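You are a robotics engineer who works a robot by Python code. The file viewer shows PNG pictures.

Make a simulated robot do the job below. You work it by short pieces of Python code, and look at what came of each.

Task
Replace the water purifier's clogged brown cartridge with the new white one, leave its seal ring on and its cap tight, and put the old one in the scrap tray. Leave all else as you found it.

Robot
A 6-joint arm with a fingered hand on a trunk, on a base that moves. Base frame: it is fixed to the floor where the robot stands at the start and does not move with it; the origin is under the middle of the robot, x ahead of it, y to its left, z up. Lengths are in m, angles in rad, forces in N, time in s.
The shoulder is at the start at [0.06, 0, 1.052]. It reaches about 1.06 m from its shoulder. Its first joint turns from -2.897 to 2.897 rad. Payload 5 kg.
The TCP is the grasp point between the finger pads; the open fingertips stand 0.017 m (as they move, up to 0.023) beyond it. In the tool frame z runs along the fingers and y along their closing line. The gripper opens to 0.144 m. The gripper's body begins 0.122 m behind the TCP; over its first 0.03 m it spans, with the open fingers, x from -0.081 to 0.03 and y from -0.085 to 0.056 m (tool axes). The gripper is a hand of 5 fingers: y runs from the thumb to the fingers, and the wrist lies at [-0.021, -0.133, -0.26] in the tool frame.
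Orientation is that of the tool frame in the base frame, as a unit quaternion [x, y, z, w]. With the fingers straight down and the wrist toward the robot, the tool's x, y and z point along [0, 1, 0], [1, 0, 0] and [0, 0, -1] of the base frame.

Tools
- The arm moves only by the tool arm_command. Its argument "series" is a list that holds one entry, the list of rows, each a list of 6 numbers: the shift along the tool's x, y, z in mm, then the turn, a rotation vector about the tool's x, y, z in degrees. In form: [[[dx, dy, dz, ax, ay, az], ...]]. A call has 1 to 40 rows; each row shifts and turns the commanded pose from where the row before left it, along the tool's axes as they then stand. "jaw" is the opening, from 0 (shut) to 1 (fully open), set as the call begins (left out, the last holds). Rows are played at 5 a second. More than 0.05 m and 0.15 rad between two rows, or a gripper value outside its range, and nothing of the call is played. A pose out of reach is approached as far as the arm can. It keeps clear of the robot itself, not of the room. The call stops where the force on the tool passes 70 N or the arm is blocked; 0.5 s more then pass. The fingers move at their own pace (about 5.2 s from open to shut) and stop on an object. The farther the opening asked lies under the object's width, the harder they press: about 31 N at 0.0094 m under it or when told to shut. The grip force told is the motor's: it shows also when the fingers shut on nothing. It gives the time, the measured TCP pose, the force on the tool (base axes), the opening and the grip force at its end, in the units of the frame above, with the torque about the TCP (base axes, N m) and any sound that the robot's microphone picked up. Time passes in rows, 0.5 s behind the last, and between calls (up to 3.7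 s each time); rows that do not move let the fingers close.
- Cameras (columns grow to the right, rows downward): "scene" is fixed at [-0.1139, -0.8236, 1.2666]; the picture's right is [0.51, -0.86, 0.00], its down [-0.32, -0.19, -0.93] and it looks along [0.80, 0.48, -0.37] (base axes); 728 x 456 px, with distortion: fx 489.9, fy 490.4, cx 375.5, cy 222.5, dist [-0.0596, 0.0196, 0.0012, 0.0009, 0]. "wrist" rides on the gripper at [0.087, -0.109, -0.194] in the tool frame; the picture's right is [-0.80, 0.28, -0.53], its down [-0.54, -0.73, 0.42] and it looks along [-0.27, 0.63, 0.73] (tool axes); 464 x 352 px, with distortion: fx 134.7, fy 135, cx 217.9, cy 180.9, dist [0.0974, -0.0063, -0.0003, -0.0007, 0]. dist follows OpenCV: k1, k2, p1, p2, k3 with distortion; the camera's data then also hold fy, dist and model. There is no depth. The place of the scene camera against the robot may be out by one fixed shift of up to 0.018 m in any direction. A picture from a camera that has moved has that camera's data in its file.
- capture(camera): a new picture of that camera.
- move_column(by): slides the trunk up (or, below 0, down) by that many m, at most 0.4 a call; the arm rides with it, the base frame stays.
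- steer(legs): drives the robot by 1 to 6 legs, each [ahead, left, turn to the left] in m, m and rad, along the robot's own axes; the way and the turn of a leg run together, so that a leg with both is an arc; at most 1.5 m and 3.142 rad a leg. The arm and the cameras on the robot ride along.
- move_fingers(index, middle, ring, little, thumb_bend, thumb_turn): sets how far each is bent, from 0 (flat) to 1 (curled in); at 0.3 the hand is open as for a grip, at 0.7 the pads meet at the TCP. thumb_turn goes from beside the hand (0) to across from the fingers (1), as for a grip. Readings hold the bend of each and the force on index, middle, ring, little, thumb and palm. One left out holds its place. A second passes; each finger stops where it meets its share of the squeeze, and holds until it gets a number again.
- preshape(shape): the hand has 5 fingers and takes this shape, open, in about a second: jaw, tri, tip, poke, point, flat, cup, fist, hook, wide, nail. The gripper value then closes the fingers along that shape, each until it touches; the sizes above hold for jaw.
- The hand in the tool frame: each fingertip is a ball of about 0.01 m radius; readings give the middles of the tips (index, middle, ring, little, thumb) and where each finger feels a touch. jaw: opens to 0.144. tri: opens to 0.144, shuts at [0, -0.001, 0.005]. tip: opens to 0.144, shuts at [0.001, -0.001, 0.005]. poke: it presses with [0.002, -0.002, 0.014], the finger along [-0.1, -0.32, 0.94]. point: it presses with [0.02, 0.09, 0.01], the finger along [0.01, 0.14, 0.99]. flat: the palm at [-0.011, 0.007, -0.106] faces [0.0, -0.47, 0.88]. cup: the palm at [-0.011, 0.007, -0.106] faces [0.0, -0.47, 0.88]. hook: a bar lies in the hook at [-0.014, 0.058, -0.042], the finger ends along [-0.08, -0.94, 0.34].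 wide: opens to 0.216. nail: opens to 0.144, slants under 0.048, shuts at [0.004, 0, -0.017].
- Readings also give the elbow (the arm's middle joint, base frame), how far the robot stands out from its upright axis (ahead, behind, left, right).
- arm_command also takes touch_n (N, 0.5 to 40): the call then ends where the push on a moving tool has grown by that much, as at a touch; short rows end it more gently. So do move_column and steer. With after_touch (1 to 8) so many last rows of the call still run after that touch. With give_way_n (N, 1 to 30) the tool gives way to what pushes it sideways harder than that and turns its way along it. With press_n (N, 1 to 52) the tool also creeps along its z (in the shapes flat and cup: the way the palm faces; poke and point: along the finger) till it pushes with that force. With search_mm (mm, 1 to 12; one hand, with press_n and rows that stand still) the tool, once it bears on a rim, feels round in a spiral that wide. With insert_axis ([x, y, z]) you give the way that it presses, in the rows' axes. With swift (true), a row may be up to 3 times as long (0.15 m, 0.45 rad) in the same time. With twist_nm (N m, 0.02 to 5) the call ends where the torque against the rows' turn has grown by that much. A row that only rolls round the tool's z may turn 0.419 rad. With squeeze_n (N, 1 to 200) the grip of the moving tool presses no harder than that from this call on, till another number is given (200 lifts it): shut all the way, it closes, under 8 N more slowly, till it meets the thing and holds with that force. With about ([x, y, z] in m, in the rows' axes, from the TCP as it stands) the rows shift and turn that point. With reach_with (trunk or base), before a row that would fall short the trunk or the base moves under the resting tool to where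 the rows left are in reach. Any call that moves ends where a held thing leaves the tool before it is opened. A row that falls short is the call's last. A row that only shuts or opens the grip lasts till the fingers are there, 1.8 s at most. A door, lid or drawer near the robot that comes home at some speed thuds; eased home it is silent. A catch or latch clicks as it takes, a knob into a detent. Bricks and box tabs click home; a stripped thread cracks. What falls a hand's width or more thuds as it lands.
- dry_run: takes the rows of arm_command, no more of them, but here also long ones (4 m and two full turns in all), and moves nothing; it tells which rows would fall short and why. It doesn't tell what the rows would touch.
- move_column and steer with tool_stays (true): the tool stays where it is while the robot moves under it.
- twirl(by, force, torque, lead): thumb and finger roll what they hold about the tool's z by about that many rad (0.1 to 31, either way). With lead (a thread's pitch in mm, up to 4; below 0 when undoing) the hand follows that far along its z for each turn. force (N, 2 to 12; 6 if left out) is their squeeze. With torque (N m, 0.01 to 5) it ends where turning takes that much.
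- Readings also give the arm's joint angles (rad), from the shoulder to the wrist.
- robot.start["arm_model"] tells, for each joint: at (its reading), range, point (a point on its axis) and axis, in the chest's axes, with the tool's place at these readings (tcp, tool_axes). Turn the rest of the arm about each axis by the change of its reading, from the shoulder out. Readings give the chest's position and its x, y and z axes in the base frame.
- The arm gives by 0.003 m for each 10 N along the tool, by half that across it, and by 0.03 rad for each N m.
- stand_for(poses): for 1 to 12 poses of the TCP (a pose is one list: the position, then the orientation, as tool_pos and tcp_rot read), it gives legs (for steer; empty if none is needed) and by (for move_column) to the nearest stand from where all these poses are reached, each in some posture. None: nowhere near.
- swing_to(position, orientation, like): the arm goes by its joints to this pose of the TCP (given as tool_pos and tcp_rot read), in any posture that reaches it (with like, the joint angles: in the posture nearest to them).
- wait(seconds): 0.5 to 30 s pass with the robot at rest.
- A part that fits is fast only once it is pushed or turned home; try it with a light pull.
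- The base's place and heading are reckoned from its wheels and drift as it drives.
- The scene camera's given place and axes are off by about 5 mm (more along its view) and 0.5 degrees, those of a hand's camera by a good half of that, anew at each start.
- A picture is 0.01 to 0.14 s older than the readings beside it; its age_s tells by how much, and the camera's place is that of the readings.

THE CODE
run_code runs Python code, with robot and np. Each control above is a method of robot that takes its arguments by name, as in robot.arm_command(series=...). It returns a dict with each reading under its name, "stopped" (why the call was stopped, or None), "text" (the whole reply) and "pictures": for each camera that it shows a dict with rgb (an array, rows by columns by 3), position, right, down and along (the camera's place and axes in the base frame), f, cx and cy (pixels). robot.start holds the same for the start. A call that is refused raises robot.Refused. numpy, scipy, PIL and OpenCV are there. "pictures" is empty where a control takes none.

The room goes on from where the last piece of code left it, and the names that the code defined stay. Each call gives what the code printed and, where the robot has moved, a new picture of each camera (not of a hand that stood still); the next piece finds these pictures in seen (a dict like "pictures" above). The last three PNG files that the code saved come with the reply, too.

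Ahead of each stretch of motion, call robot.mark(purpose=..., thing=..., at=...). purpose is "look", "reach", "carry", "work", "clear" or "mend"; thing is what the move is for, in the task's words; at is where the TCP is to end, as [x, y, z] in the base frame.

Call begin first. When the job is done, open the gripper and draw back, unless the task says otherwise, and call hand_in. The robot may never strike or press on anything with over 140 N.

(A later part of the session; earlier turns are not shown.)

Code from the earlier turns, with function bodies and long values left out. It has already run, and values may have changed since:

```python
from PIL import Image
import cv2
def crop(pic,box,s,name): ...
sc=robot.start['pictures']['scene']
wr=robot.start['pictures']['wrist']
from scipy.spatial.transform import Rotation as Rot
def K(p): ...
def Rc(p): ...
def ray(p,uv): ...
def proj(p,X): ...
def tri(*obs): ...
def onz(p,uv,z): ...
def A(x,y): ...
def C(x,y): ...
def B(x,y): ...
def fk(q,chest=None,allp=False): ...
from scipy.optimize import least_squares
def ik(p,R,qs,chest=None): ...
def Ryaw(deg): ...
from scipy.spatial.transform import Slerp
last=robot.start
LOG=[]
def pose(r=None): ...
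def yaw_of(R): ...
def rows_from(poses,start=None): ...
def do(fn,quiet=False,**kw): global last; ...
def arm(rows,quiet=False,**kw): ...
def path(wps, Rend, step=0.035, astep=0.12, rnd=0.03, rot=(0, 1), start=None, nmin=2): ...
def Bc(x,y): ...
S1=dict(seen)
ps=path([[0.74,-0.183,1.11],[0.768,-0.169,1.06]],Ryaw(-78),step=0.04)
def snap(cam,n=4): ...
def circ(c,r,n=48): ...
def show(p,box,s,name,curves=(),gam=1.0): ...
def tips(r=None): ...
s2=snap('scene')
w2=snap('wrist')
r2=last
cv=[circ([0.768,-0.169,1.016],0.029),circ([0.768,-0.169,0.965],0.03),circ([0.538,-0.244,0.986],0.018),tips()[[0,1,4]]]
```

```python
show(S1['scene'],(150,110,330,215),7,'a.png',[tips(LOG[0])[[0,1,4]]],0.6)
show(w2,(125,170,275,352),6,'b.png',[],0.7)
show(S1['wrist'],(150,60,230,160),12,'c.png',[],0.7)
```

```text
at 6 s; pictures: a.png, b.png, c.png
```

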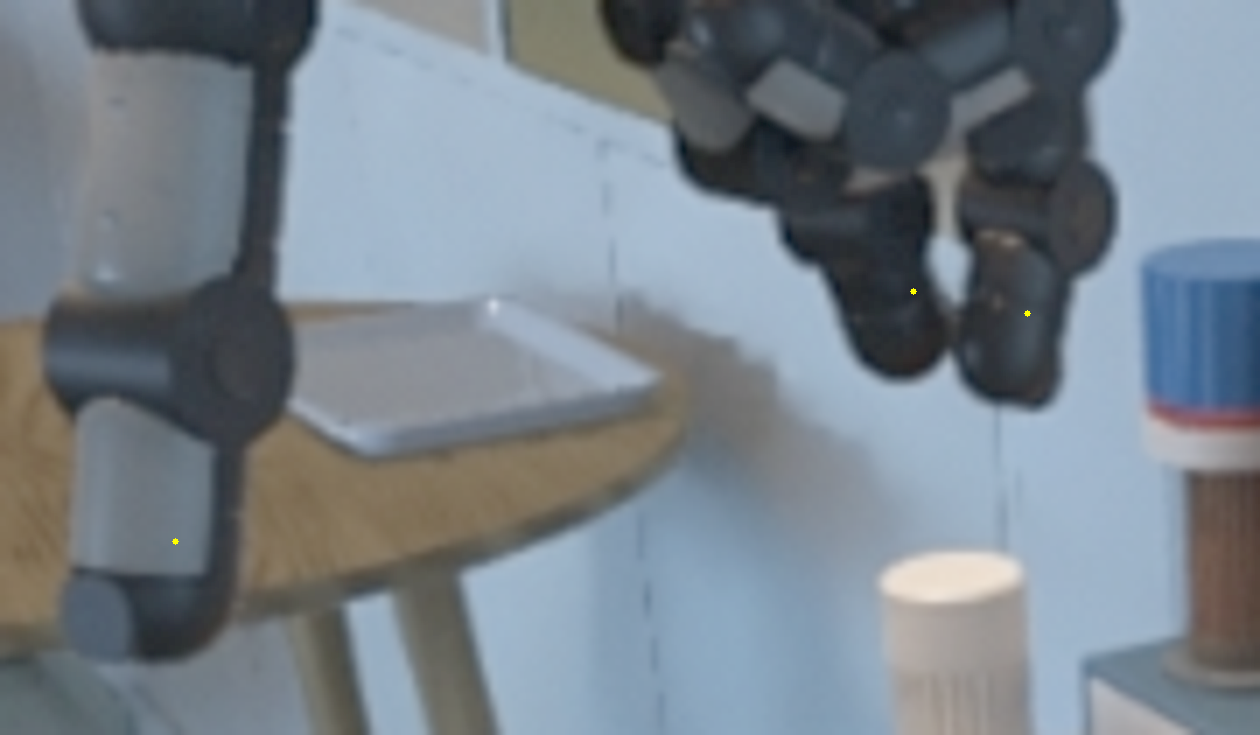

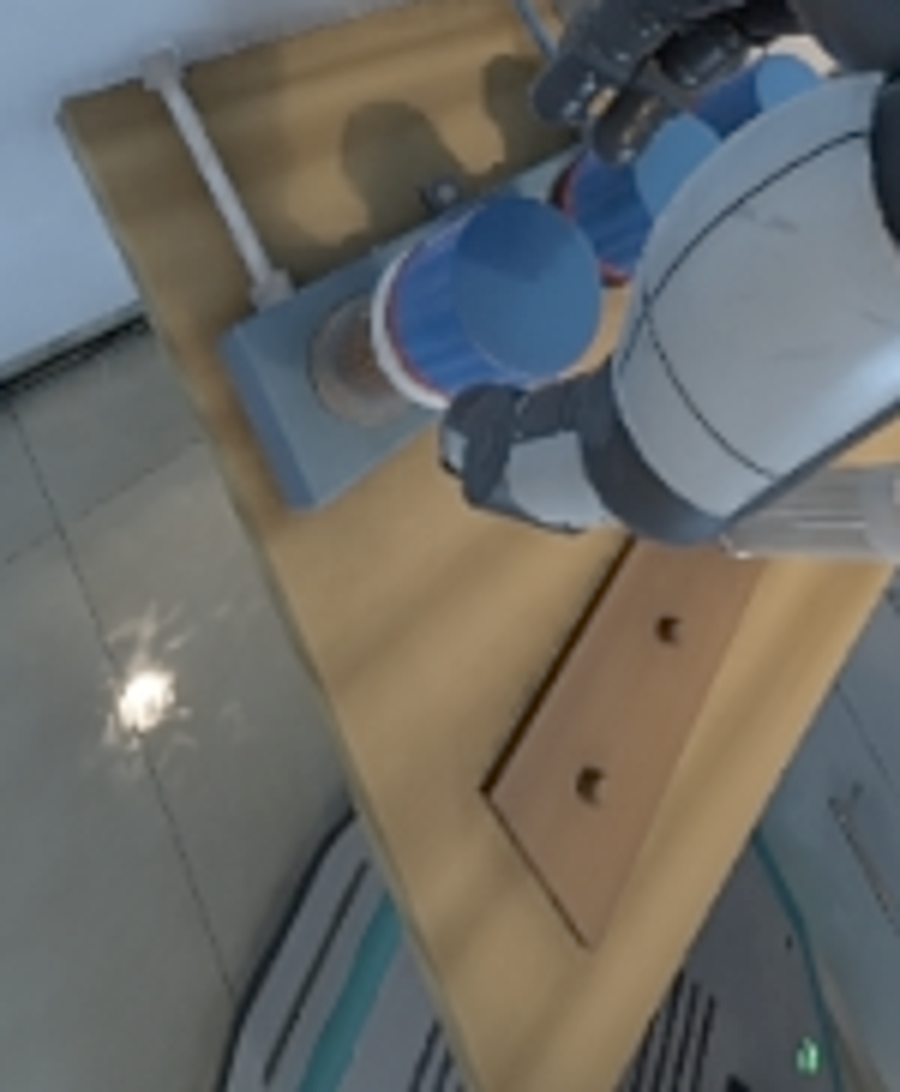

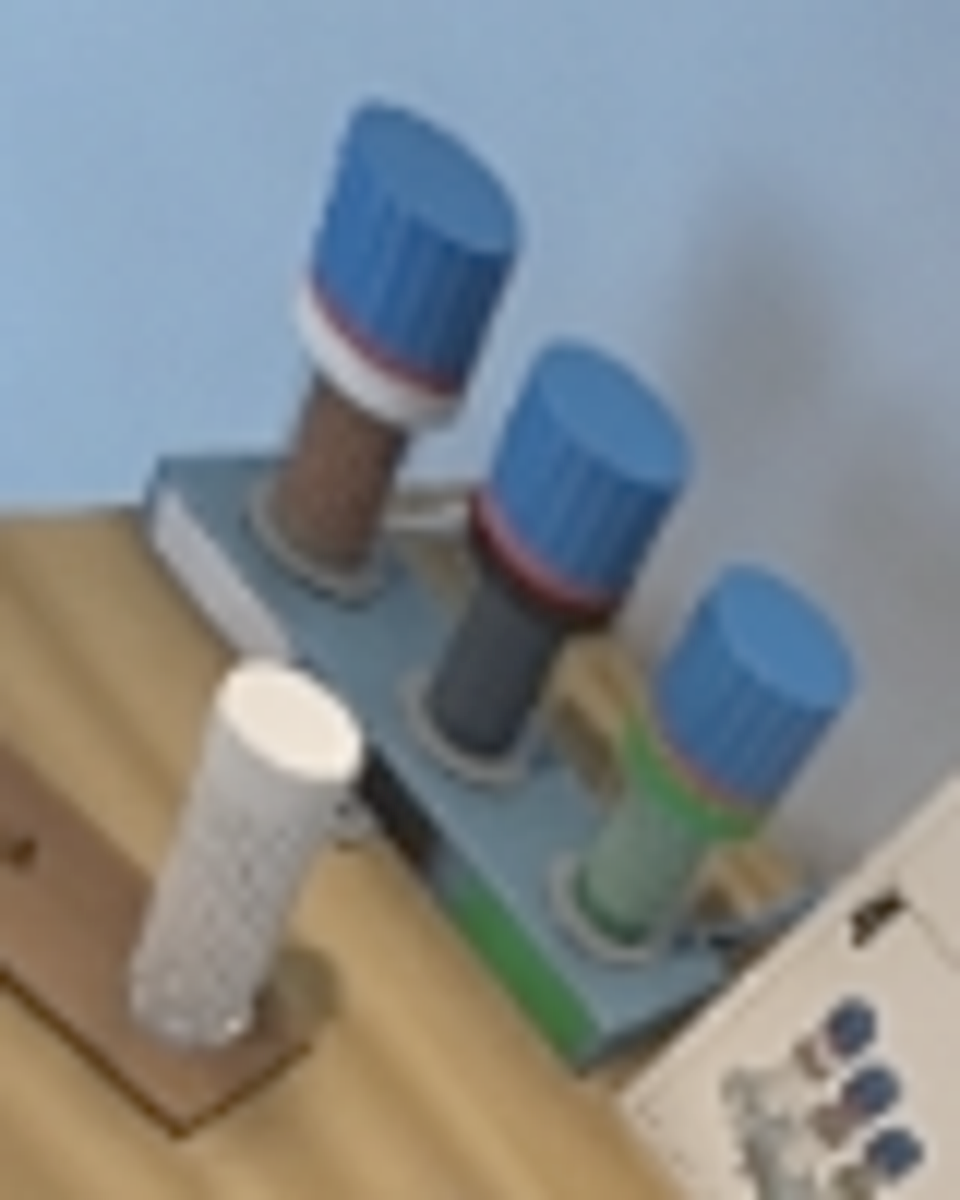

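```python
def U(x0,y0,s): return lambda x,y:(x0+(x+.5)/s-.5,y0+(y+.5)/s-.5)
Sa=U(280,100,8);Wb=U(160,150,8);Wc=U(125,170,6);W1=U(150,60,12);Sf=U(150,110,7)
w1=S1['wrist']
OBS={'cap1':[(s2,Sa(368,374)),(w2,Wb(423,545)),(w1,W1(436,178))],
'cap2':[(s2,Sa(538,438)),(w1,W1(615,413))],
'cap3':[(s2,Sa(738,510)),(w1,W1(785,635))],
'white':[(s2,A(430,362)),(w2,Wb(958,843)),(w1,W1(290,720))],
'peg1':[(s2,A(256,572)),(w2,Wc(592,785)),(w1,C(232,335))],
'peg2':[(s2,A(349,616)),(w2,Wc(670,629)),(w1,C(308,404))],
'bfl':[(s2,A(148,591)),(w2,Wc(592,948)),(w1,C(153,320))],
'bfr':[(s2,A(283,544)),(w2,Wc(486,793)),(w1,C(230,295))],
'base':[(s2,Sa(200,835)),(w2,Wc(312,505)),(w1,W1(163,458))],
'bn':[(s2,A(432,738)),(w1,C(376,517))],
}
t1=tips(LOG[0]);t2=tips(r2)
KN=[(s2,Sf(895,332),t1[0],1.5),(s2,Sf(1008,357),t1[1],1.5),(s2,Sf(160,592),t1[4],2),(s2,Sa(207,248),t2[4],1),(s2,Sa(517,288),t2[1],1),
(w2,Wb(468,286),t2[0],1),(w2,Wb(545,340),t2[1],1)]
def fix(p,c=None):
    c=CAL if c is None else c
    q=dict(p);x=c[:6] if p['f']>300 else c[6:12];R=Rc(p)
    q['position']=np.array(p['position'])+R.T@x[:3];R2=Rot.from_rotvec(x[3:]).as_matrix()@R
    q['right'],q['down'],q['along']=R2;return q
def bundle():
    global CAL,PTS
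    ks=list(OBS);x0=np.r_[np.zeros(12),np.concatenate([tri(*OBS[k])[0] for k in ks])]
    def f(x):
        res=[x[:3]/0.01,x[3:6]/0.007,x[6:9]/0.0025,x[9:12]/0.004]
        for i,k in enumerate(ks):
            for p,uv in OBS[k]: res.append((proj(fix(p,x),x[12+3*i:15+3*i])[0]-uv)/0.4)
        for p,uv,X,sg in KN: res.append((proj(fix(p,x),X)[0]-uv)/sg)
        return np.concatenate(res)
    r=least_squares(f,x0,x_scale=0.01);CAL=r.x[:12];PTS={k:r.x[12+3*i:15+3*i] for i,k in enumerate(ks)}
    sd=np.sqrt(np.diag(np.linalg.inv(r.jac.T@r.jac)))
    print(CAL,'rms',np.sqrt(np.mean(r.fun**2)),'max',np.abs(r.fun).max())
    for i,k in enumerate(ks): print(k,PTS[k],sd[12+3*i:15+3*i])
bundle()
c=PTS['cap1']
cv=[circ(c,0.028),circ(c-[0,0,0.05],0.029),circ(PTS['white'],0.018),tips()[[0,1,4]],circ(PTS['cap2'],0.028)]
show(fix(s2),(270,100,400,270),7,'a.png',cv+[circ(PTS['white']-[0,0,.13],0.018)],0.7);show(fix(w2),(160,150,300,280),8,'b.png',cv,0.7)
```

```text
[ 0.007  -0.0078 -0.0033  0.0003  0.0048  0.0074 -0.0003 -0.0016 -0.0012  0.0026  0.      0.0004] rms 0.4364374337264578 max 1.5235415199314417
cap1 [ 0.7562 -0.1734  1.0244] [0.0012 0.0012 0.0013]
cap2 [ 0.7195 -0.2575  1.0255] [0.0033 0.002  0.0018]
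cap3 [ 0.6857 -0.34    1.0254] [0.0031 0.0017 0.0018]
white [ 0.5377 -0.2445  0.991 ] [0.0014 0.0013 0.0011]
peg1 [ 0.5659 -0.113   0.8665] [0.0016 0.0016 0.0015]
peg2 [ 0.5518 -0.1796  0.8672] [0.0015 0.0015 0.0015]
bfl [ 0.5388 -0.0757  0.8595] [0.0016 0.0017 0.0015]
bfr [ 0.6066 -0.0885  0.8598] [0.0016 0.0016 0.0015]
base [ 0.7396 -0.1192  0.8827] [0.0014 0.0014 0.0016]
bn [ 0.5001 -0.2671  0.8585] [0.0024 0.002  0.0023]
at 6 s; pictures: a.png, b.png
```

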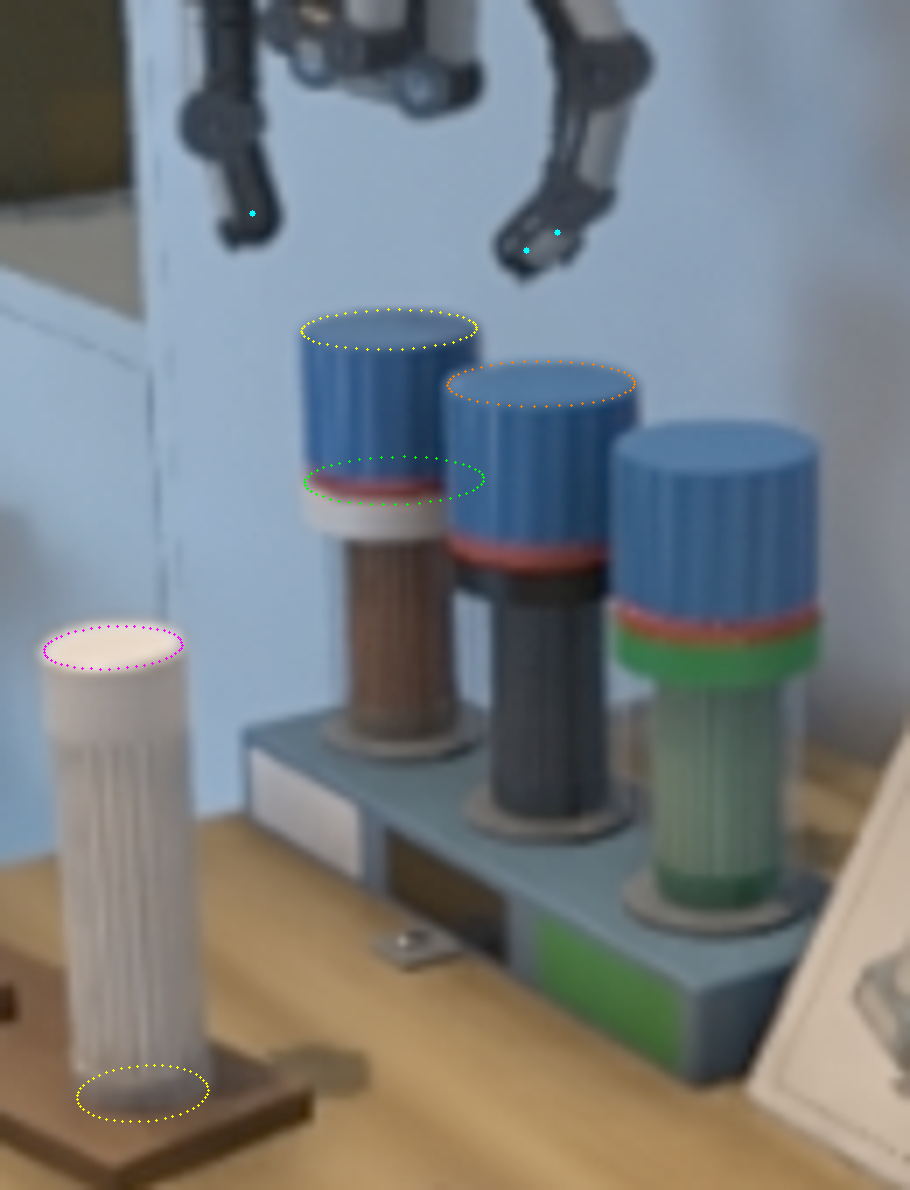

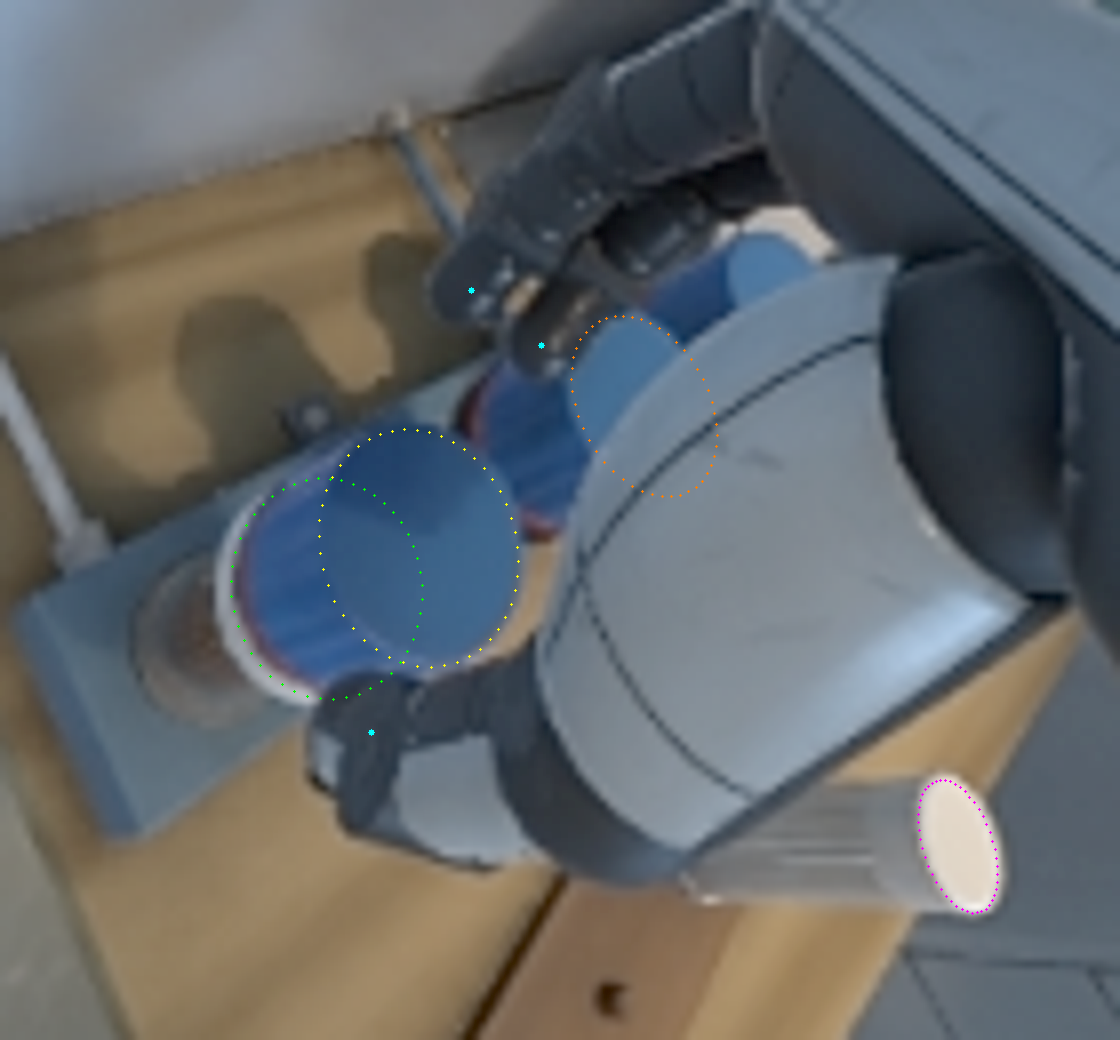

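```python
H=np.array([0.7562,-0.1734]);ZG=1.013
ps=path([[*H,1.043],[*H,ZG]],Ryaw(-72),step=0.012,rnd=0.008)
r=arm(rows_from(ps),jaw=0.5,quiet=True);print(r['stopped'],r['tool_pos'],r['wrist_force'],r['finger forces'])
w3=r['pictures']['wrist']
if max(r['finger forces'])<1 and not r['stopped']:
    r=arm([[0]*6],jaw=0.0)
```

```text
None [0.7571, -0.1713, 1.0136] [0.0, -1.7, -0.3] [0.0, 0.1, 0.0, 0.0, 0.1, 0.1]
Traceback (most recent call last):
  File "code9", line 5, in <module>
    w3=r['pictures']['wrist']
       ~~~~~~~~~~~~~^^^^^^^^^
KeyError: 'wrist'
at 8 s; pictures: scene, wrist
```

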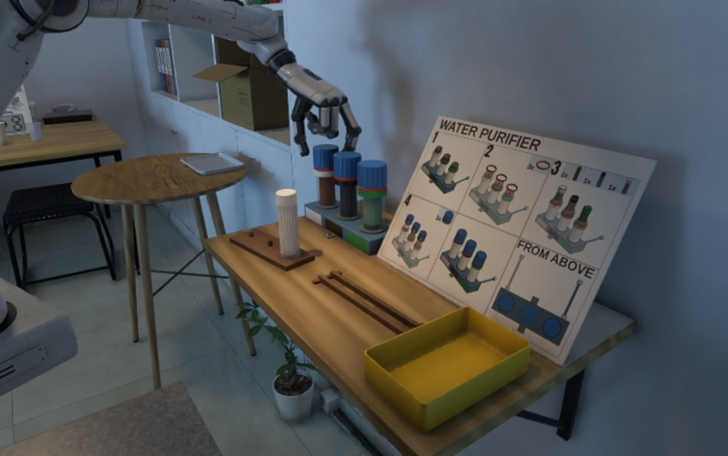

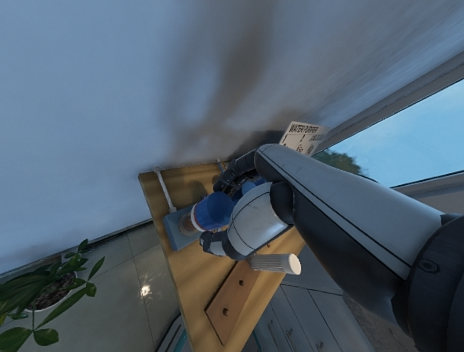

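```python
print(last['text']);print(last['pictures'].keys())
rr=robot.capture(camera='wrist');print(rr['text'],rr.keys())
s3=snap('scene');w3=snap('wrist');r3=last
c=PTS['cap1']
cv=[circ(c,0.0285),circ(c-[0,0,0.047],0.0285),circ(PTS['white'],0.018),tips()[[0,1,4]],circ(PTS['cap2'],0.0285)]
show(fix(s3),(280,100,400,240),8,'a.png',cv,0.7);show(fix(w3),(165,150,305,280),8,'b.png',cv,0.7)
```

```text
t: 7.6
tool_pos: [0.7571, -0.1713, 1.0136]
tcp_rot: [0.988, 0.153, -0.002, 0.001]
wrist_force: [0.0, -1.7, -0.3]
moment: [0.0, 0.0, 0.01]
gripper_width: 0.0712
finger_force: 0.0
shape: tri
bend: [0.5, 0.5, 0.95, 0.96, 0.5, 1.0]
finger forces: [0.0, 0.1, 0.0, 0.0, 0.1, 0.1]
fingertips: [[0.0121, 0.0458, 0.0057], [-0.0125, 0.0449, 0.0047], [-0.0351, -0.0097, -0.0781], [-0.0524, -0.0112, -0.0885], [-0.0001, -0.047, 0.0047]]
joint angles: [0.079, 0.583, 0.0, 1.206, -1.044, 1.379, 1.0]
elbow: [0.2889, -0.0203, 1.3267]
joints allow a turn about the tool's z of: [0.698, -2.443]
trunk travel left (down, up): [-0.461, 0.129]
robot x, y, heading: [-0.0047, -0.0023, 0.002]
stands out: [0.821, 0.319, 0.319, 0.319]
chest position: [0.0032, 0.0007, 1.0519]
chest axes: [[1.0, 0.0, -0.0016], [0.0, 1.0, -0.0001], [0.0016, 0.0001, 1.0]]
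dict_keys([])
taken dict_keys(['stopped', 'text', 'taken', 'pictures'])
at 8 s; pictures: a.png, b.png
```

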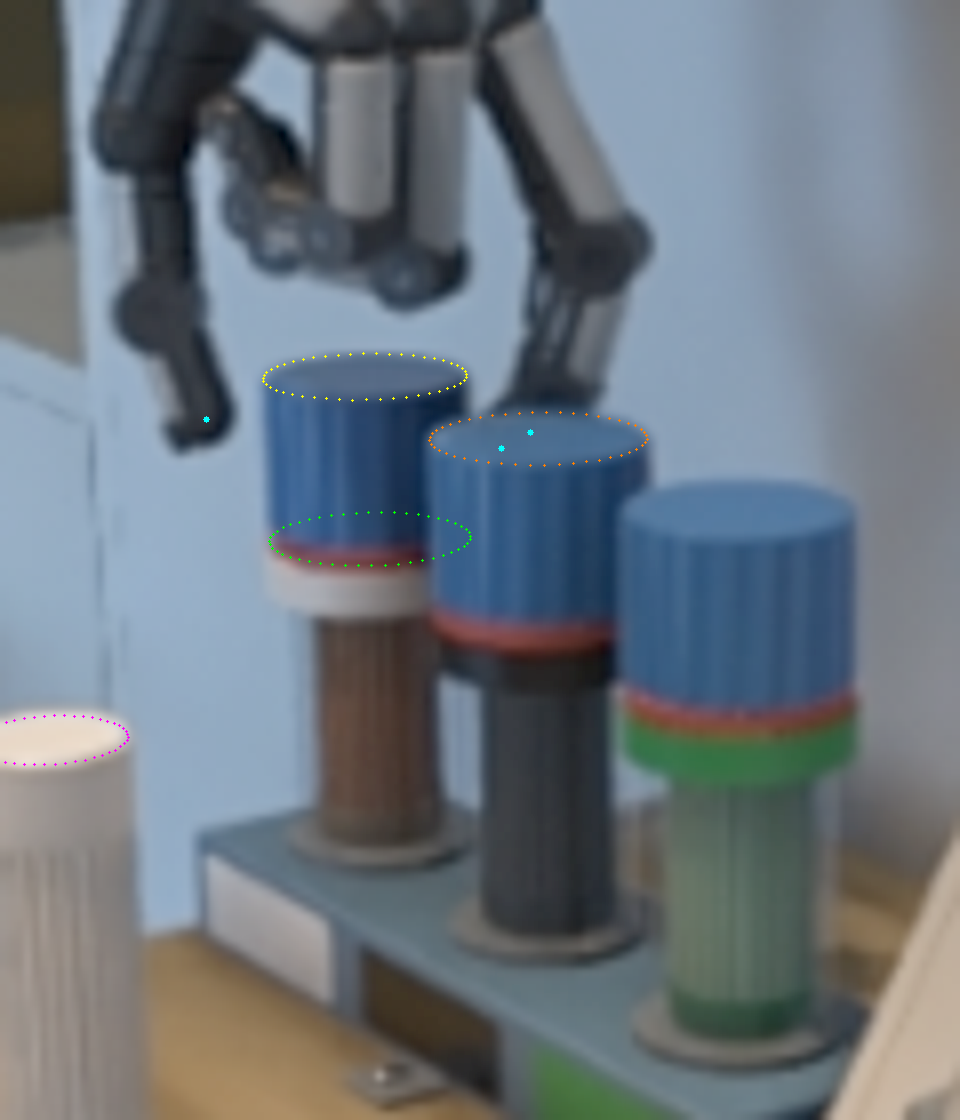

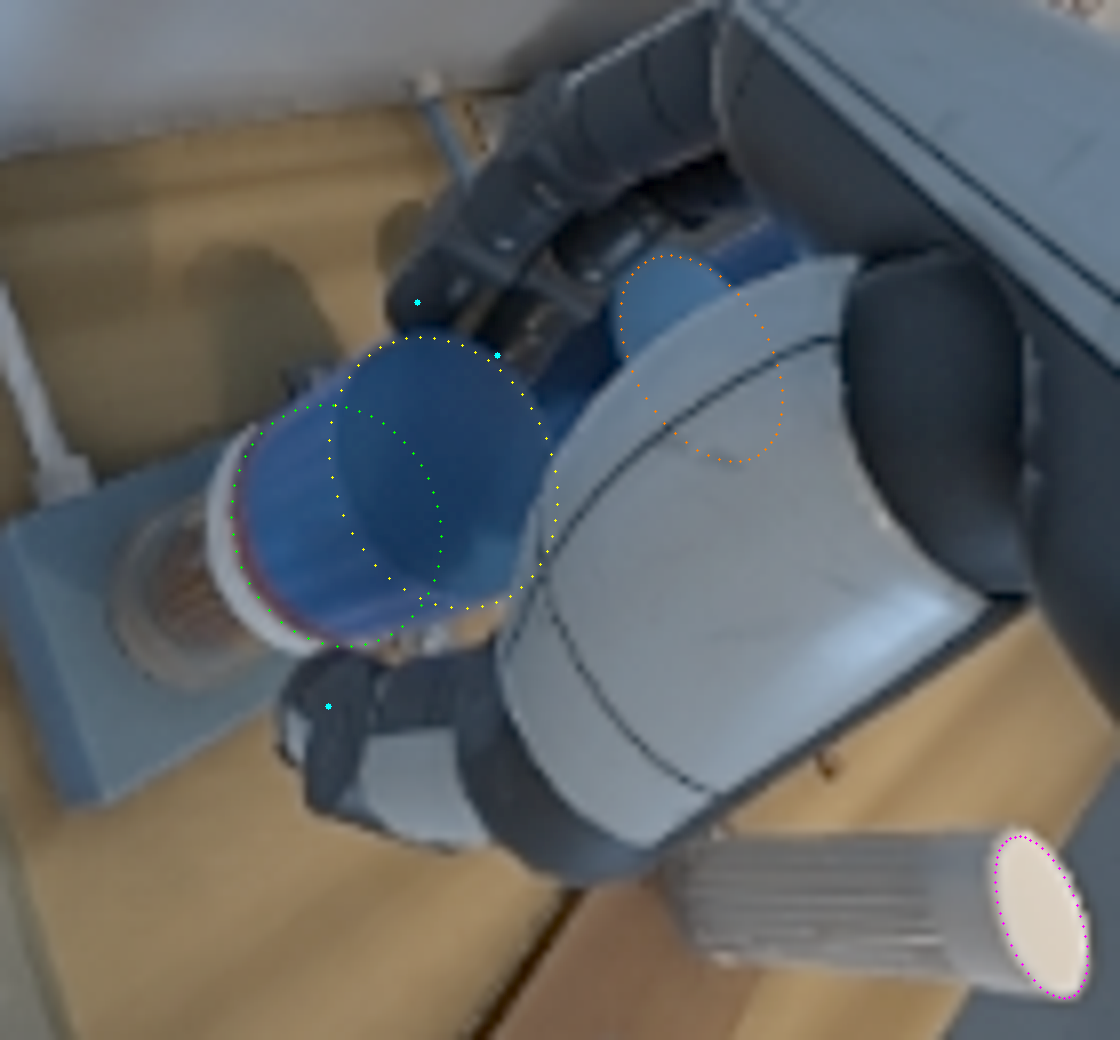

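```python
r=arm([[0,2.2,1.0,0,0,0]]+[[0]*6]*5,jaw=0.0)
print(r.keys())
```

```text
t: 10.1
tool_pos: [0.7564, -0.1742, 1.0103]
tcp_rot: [0.988, 0.155, 0.0, 0.0]
wrist_force: [0.3, 0.5, 1.3]
mean force: [-0.21, 0.11, 0.01]
moment: [0.03, -0.01, 0.0]
gripper_width: 0.0454
finger_force: 31.2
shape: tri
bend: [0.57, 0.57, 1.0, 1.0, 0.57, 1.0]
finger forces: [14.7, 15.0, 0.0, 0.0, 30.7, 0.0]
fingertips: [[0.012, 0.0342, 0.0063], [-0.0128, 0.0339, 0.0055], [-0.0348, -0.0076, -0.0927], [-0.0532, -0.0085, -0.1], [0.0016, -0.035, 0.0041]]
touch: [[0.0085, 0.0271, 0.0058], [-0.0103, 0.0281, 0.0046], -, -, [-0.0003, -0.0283, 0.0043]]
joint angles: [0.084, 0.583, 0.0, 1.211, -1.038, 1.363, 1.004]
elbow: [0.2854, -0.0179, 1.3272]
joints allow a turn about the tool's z of: [0.698, -2.443]
trunk travel left (down, up): [-0.461, 0.129]
robot x, y, heading: [-0.0047, -0.0023, 0.002]
stands out: [0.82, 0.319, 0.319, 0.319]
chest position: [0.0032, 0.0007, 1.0519]
chest axes: [[1.0, 0.0, -0.0016], [0.0, 1.0, -0.0001], [0.0016, 0.0001, 1.0]]
dict_keys(['stopped', 'text', 't', 'tool_pos', 'tcp_rot', 'wrist_force', 'mean force', 'moment', 'gripper_width', 'finger_force', 'shape', 'bend', 'finger forces', 'fingertips', 'touch', 'joint angles', 'elbow', "joints allow a turn about the tool's z of", 'trunk travel left (down, up)', 'robot x, y, heading', 'stands out', 'chest position', 'chest axes', 'pictures'])
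at 10 s; pictures: scene, wrist
```

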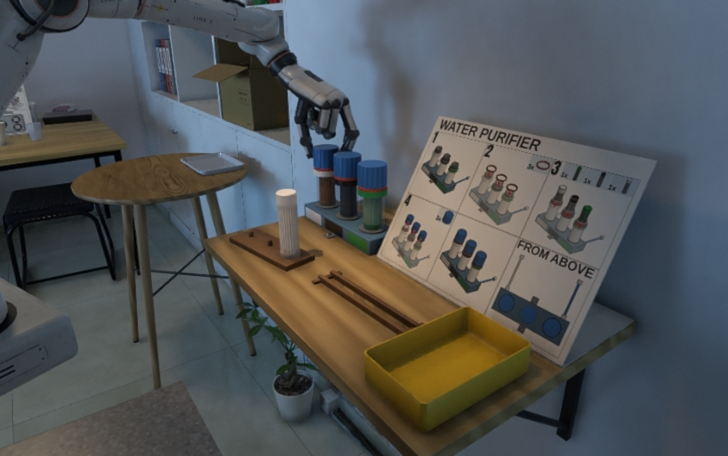

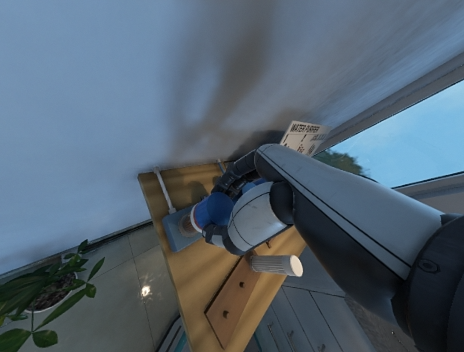

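```python
def brief(r=None):
    r=r or last;p,R=pose(r)
    print('t',r['t'],'stop',r['stopped'],'p',p,'yaw %.1f'%yaw_of(R),'z',R[:,2],'F',r.get('mean force',r['wrist_force']),'M',r['moment'],'w',r['gripper_width'],r['finger forces'],r.get('touch'),[l for l in r['text'].split('\n') if 'sound' in l or 'hear' in l])
robot.mark(purpose='work',thing="unscrew the housing's cap",at=[0.7564,-0.1745,1.012])
r=arm([[0,0,-0.05,0,0,-4]]+[[0,0,-0.09,0,0,-8.4]]*13+[[0,0,-0.05,0,0,-4]],twist_nm=2.5)
s4=snap('scene');w4=snap('wrist');r4=last
cv=[circ(c,0.0285),circ(c-[0,0,0.047],0.0285),circ(PTS['white'],0.018),tips()[[0,1,4]],circ(PTS['cap2'],0.0285)]
show(fix(s4),(280,100,400,240),8,'a.png',cv,0.7);show(fix(w4),(145,150,285,280),8,'b.png',cv,0.7)
```

```text
t: 13.5
tool_pos: [0.757, -0.1756, 1.0127]
tcp_rot: [0.379, 0.925, -0.002, 0.003]
wrist_force: [-6.0, -1.2, 0.3]
moment: [-0.09, 0.13, -0.03]
gripper_width: 0.044
finger_force: 30.1
shape: tri
bend: [0.57, 0.57, 1.0, 1.0, 0.57, 1.0]
finger forces: [15.1, 13.0, 0.1, 0.1, 32.3, 0.0]
fingertips: [[0.0126, 0.0339, 0.0063], [-0.0121, 0.0329, 0.0057], [-0.0343, -0.0056, -0.0933], [-0.0532, -0.0085, -0.1], [0.0017, -0.0358, 0.0041]]
touch: [[0.0095, 0.0271, 0.0066], [-0.0089, 0.0273, 0.0062], -, -, [0.0002, -0.0282, 0.0041]]
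joint angles: [0.431, 0.735, 0.0, 0.965, 0.204, 1.489, -1.805]
elbow: [0.302, -0.111, 1.2869]
joints allow a turn about the tool's z of: [2.618, -0.349]
trunk travel left (down, up): [-0.461, 0.129]
robot x, y, heading: [-0.0047, -0.0023, 0.002]
stands out: [0.843, 0.319, 0.319, 0.345]
chest position: [-0.0001, -0.0012, 1.0522]
chest axes: [[1.0, 0.0, -0.0014], [0.0, 1.0, 0.0005], [0.0014, -0.0005, 1.0]]
at 14 s; pictures: scene, wrist, a.png, b.png
```

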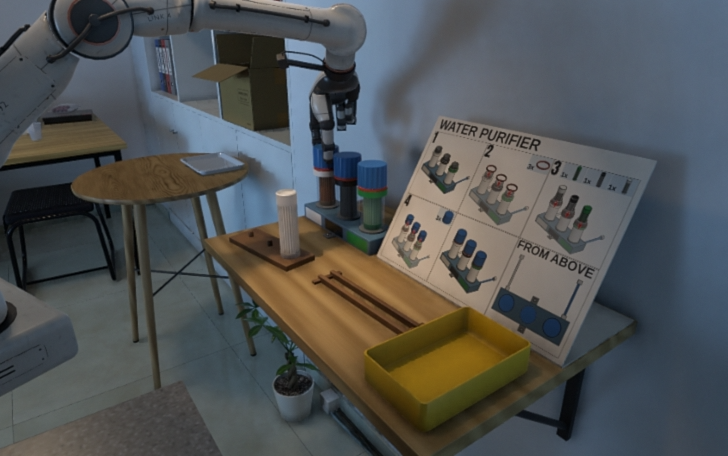

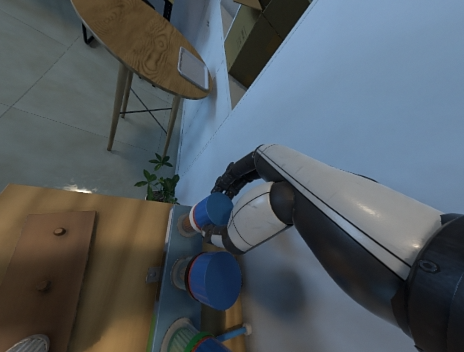

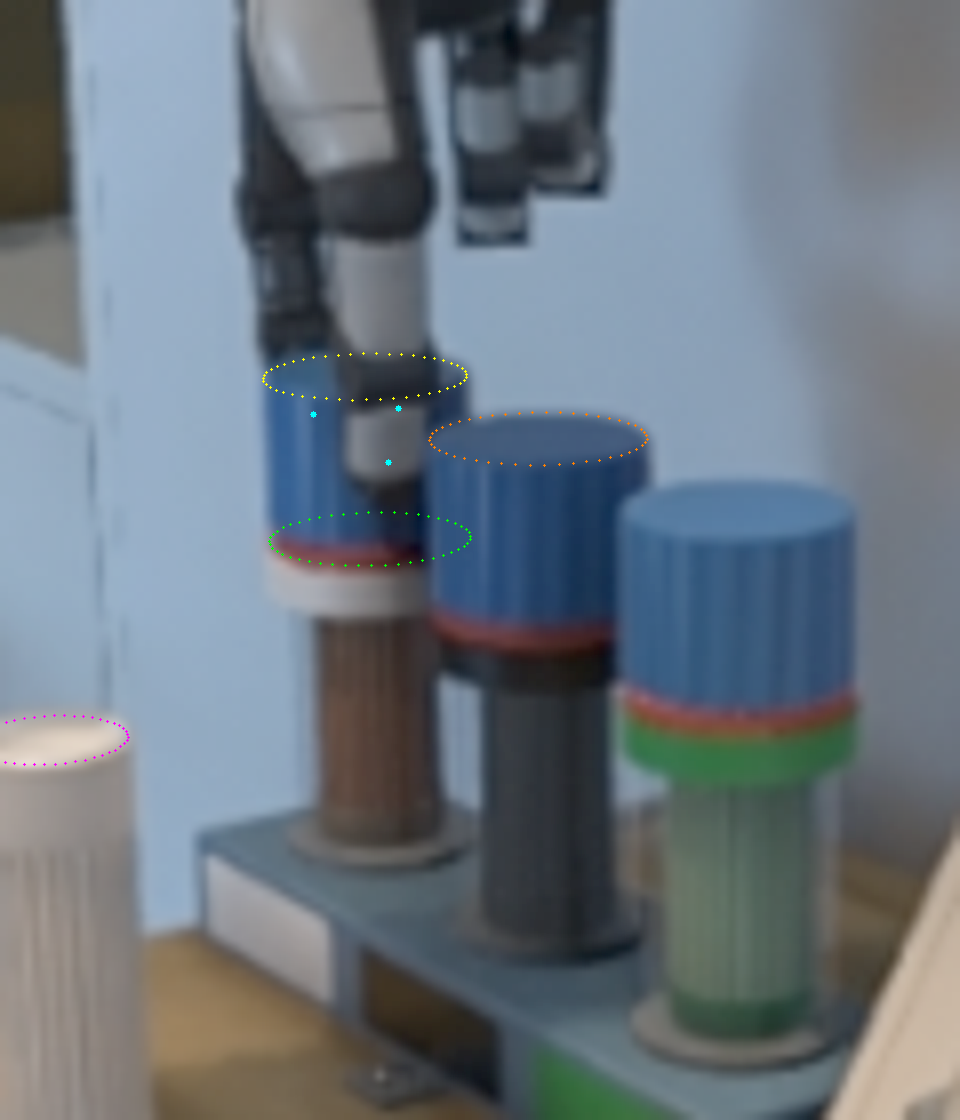

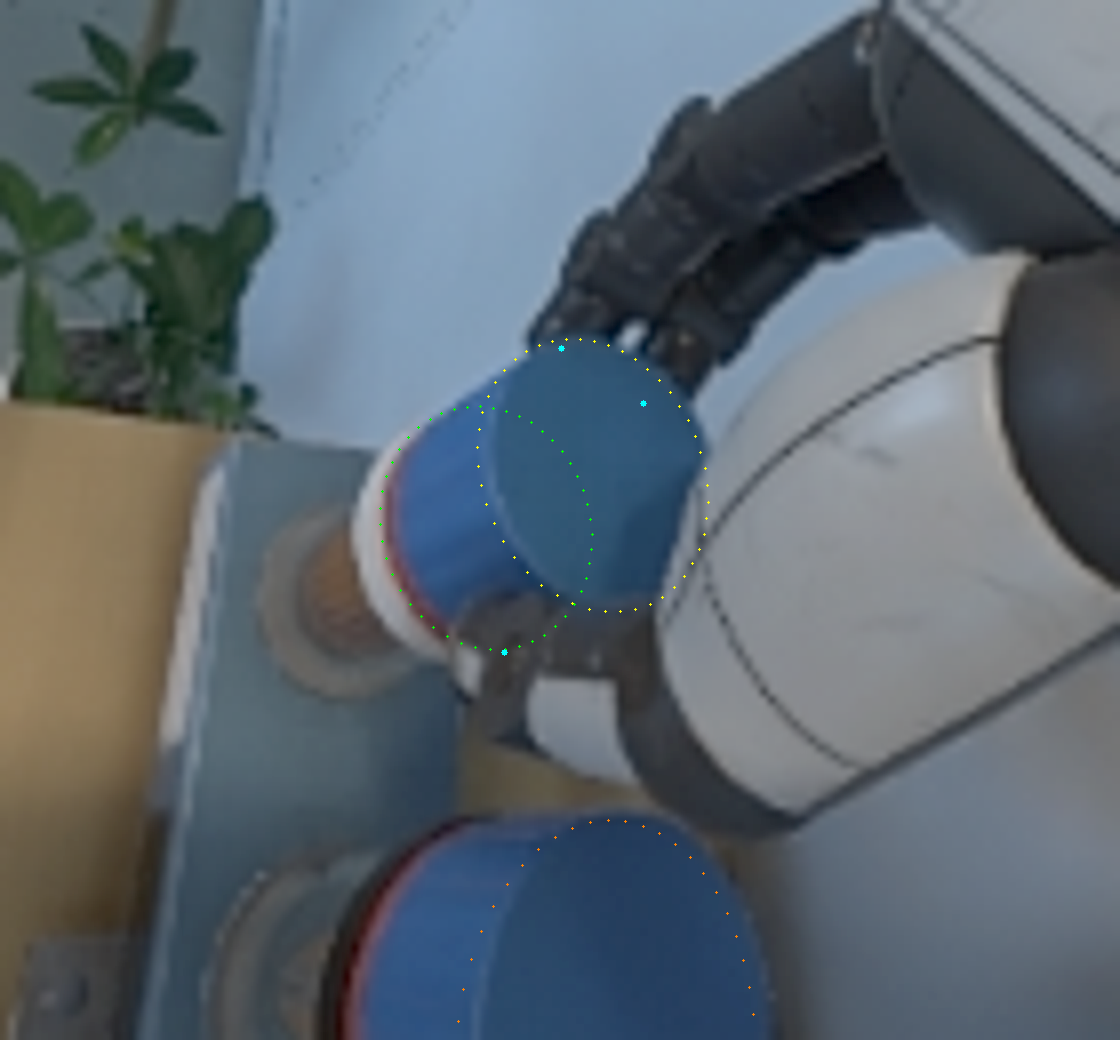

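```python
Z6=[0]*6
def back(sign,dz=0):
    a=[6,12,16,16.4,16.4,16.4,16,12,6]
    return [[0,0,dz if i==0 else 0,0,0,sign*x] for i,x in enumerate(a)]
r=arm([Z6],jaw=0.46,quiet=True);brief()
assert r['gripper_width']>0.06
r=arm(back(1),quiet=True);brief()
assert not r['stopped']
r=arm([Z6],jaw=0.0,quiet=True);brief()
assert r['finger_force']>20
r=arm([[0,0,-0.05,0,0,-4]]+[[0,0,-0.1,0,0,-8.4]]*10+[[0,0,-0.45,0,0,-8.4]]*3+[[0,0,-0.45,0,0,-4]],twist_nm=2.5,quiet=True);brief()
s5=snap('scene');w5=snap('wrist');r5=last
show(fix(s5),(280,100,400,240),8,'a.png',cv[:3],0.7);show(fix(w5),(145,150,285,280),8,'b.png',cv[:3],0.7)
```

```text
t 16.2 stop None p [ 0.757  -0.1754  1.0113] yaw 44.9 z [ 0.0003 -0.0045 -1.    ] F [-0.67, 0.1, -0.28] M [-0.03, 0.0, 0.01] w 0.0657 [0.0, 0.0, 0.0, 0.0, 0.0, 0.1] None []
t 18.8 stop None p [ 0.7574 -0.1731  1.0137] yaw -72.2 z [ 0.0029 -0.0056 -1.    ] F [-0.2, 0.2, 1.3] M [-0.03, -0.01, 0.01] w 0.0656 [0.0, 0.0, 0.1, 0.0, 0.1, 0.0] None []
t 20.3 stop None p [ 0.7581 -0.1727  1.0134] yaw -72.1 z [ 0.0012 -0.0079 -1.    ] F [0.49, -0.96, 0.08] M [-0.02, -0.05, -0.08] w 0.0464 [14.4, 14.9, 0.1, 0.0, 28.3, 0.1] [[0.0104, 0.0278, 0.0058], [-0.0104, 0.0276, 0.0063], None, None, [-0.0009, -0.0276, 0.0042]] []
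t 23.6 stop None p [ 0.7558 -0.1745  1.0138] yaw 45.0 z [ 0.0092 -0.0038 -1.    ] F [-5.3, 1.9, -3.9] M [0.04, 0.02, -0.04] w 0.0448 [14.4, 13.3, 0.0, 0.0, 30.6, 0.0] [[0.0118, 0.0261, 0.0061], [-0.0104, 0.0268, 0.0061], None, None, [-0.0002, -0.0292, 0.0038]] []
at 24 s; pictures: scene, wrist, a.png, b.png
```

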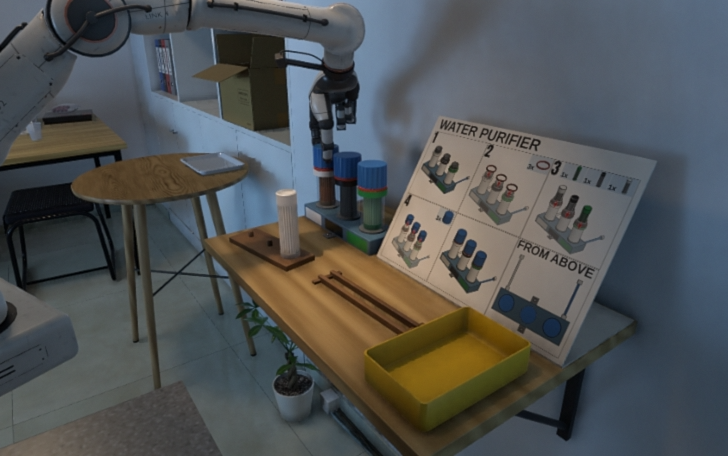

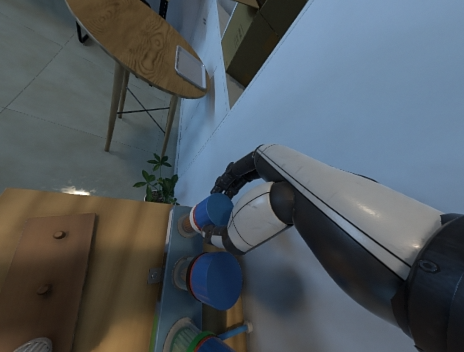

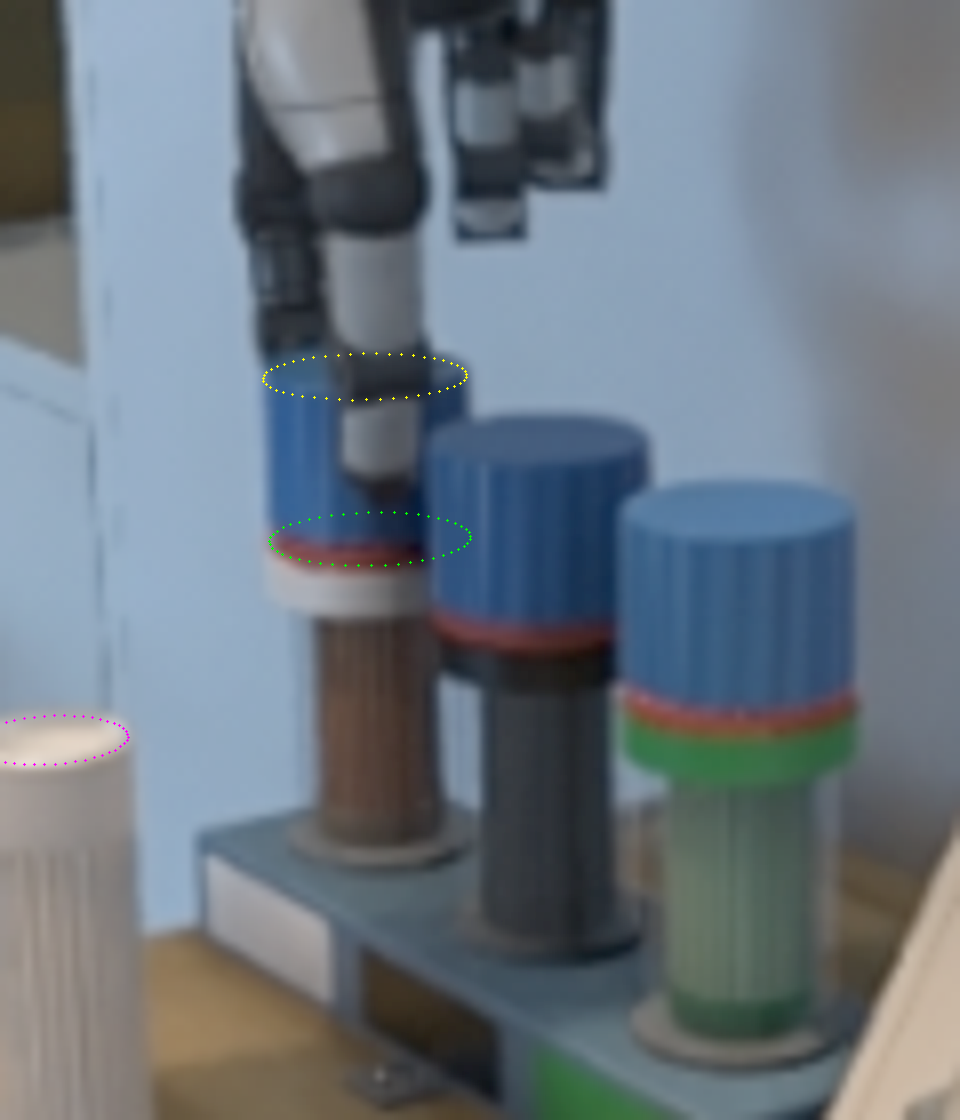

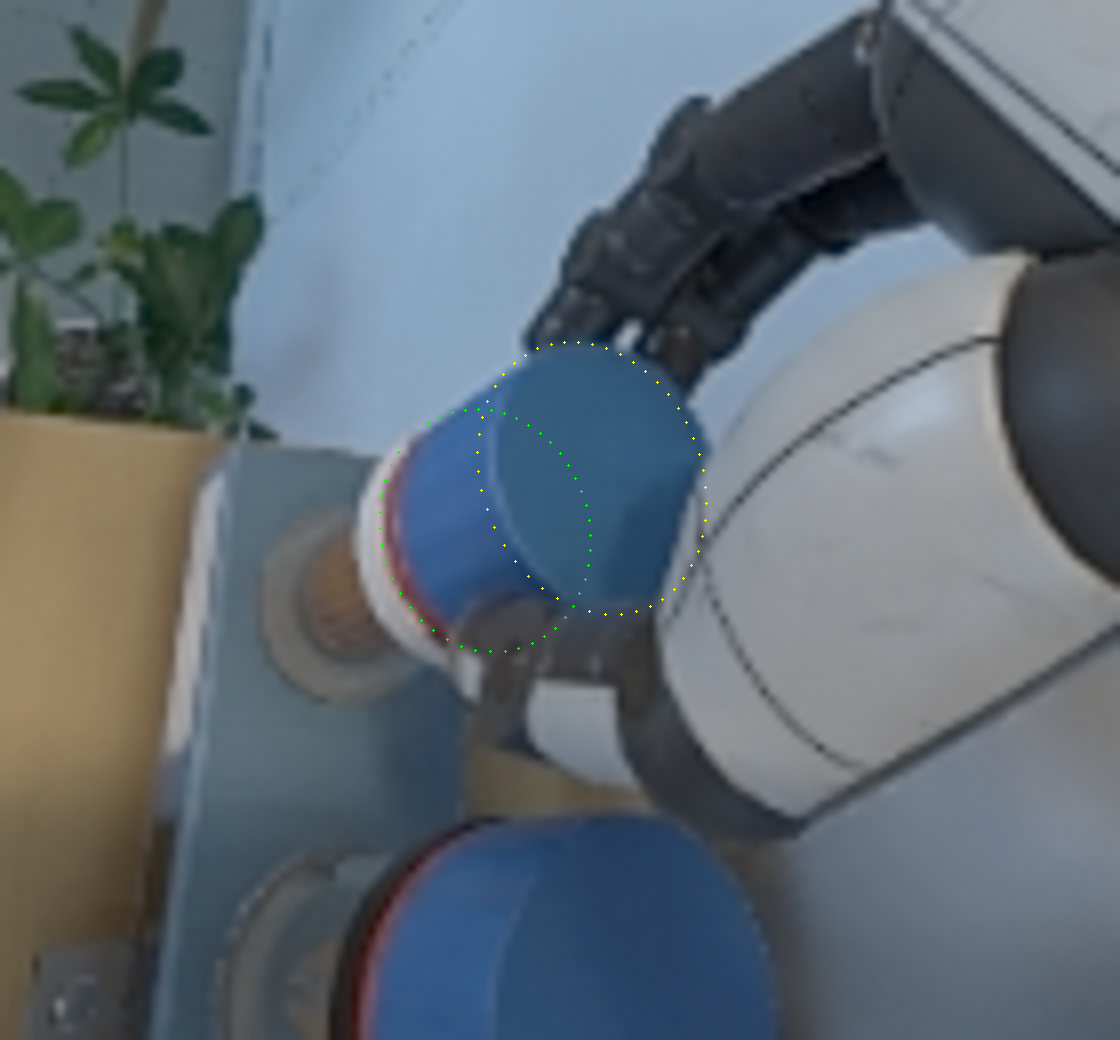

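```python
H=np.array([0.7566,-0.1740])
def regrip(yaw,z,jaw=0.46,**kw):
    r=arm([Z6],jaw=jaw,quiet=True);brief()
    assert r['gripper_width']>0.06
    p,R=pose();y0=yaw_of(R);n=int(np.ceil(abs(yaw-y0)/8.3))
    sl=Slerp([0,1],Rot.from_matrix([R,Ryaw(yaw)]));pe=np.array([*H,z])
    r=arm(rows_from([(p+(pe-p)*s,sl(s).as_matrix()) for s in np.arange(1,n+1)/n]),quiet=True);brief()
    assert not r['stopped']
    r=arm([Z6],jaw=0.0,quiet=True,**kw);brief()
    assert r['finger_force']>15
regrip(-72,1.013)
r=arm([[0,0,-0.05,0,0,-4]]+[[0,0,-0.1,0,0,-8.4]]*9+[[0,0,-0.5,0,0,-8.4]]*4+[[0,0,-0.5,0,0,-4]],twist_nm=2.5,quiet=True);brief()
s5=snap('scene');w5=snap('wrist');r5=last
show(fix(s5),(280,100,400,240),8,'a.png',cv[:3],0.7);show(fix(w5),(145,150,285,280),8,'b.png',cv[:3],0.7)
```

```text
t 26.0 stop None p [ 0.7555 -0.1745  1.0137] yaw 45.0 z [ 0.0074 -0.0031 -1.    ] F [-0.4, 0.18, -0.09] M [0.02, -0.01, 0.02] w 0.0661 [0.0, 0.0, 0.1, 0.0, 0.1, 0.0] None []
t 29.7 stop None p [ 0.7582 -0.1721  1.0153] yaw -71.9 z [-0.0036 -0.0026 -1.    ] F [-0.2, -0.3, 0.5] M [-0.01, 0.0, 0.0] w 0.0661 [0.0, 0.1, 0.0, 0.1, 0.0, 0.0] None []
t 31.2 stop None p [ 0.7586 -0.1717  1.0158] yaw -71.9 z [-0.0056 -0.0029 -1.    ] F [0.2, -0.56, 0.1] M [0.06, 0.04, -0.07] w 0.0473 [14.1, 13.7, 0.1, 0.0, 28.0, 0.0] [[0.0092, 0.027, 0.0055], [-0.0092, 0.0299, 0.0038], None, None, [-0.0002, -0.0264, 0.004]] []
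t 34.6 stop None p [ 0.7579 -0.1748  1.0173] yaw 45.1 z [-0.0041 -0.0048 -1.    ] F [-11.1, -0.3, -2.9] M [-0.14, 0.22, -0.05] w 0.0456 [12.8, 9.6, 0.1, 0.0, 32.5, 0.1] [[0.0102, 0.0261, 0.0059], [-0.0089, 0.0276, 0.0052], None, None, [0.0022, -0.0283, 0.0043]] []
at 35 s; pictures: scene, wrist, a.png, b.png
```

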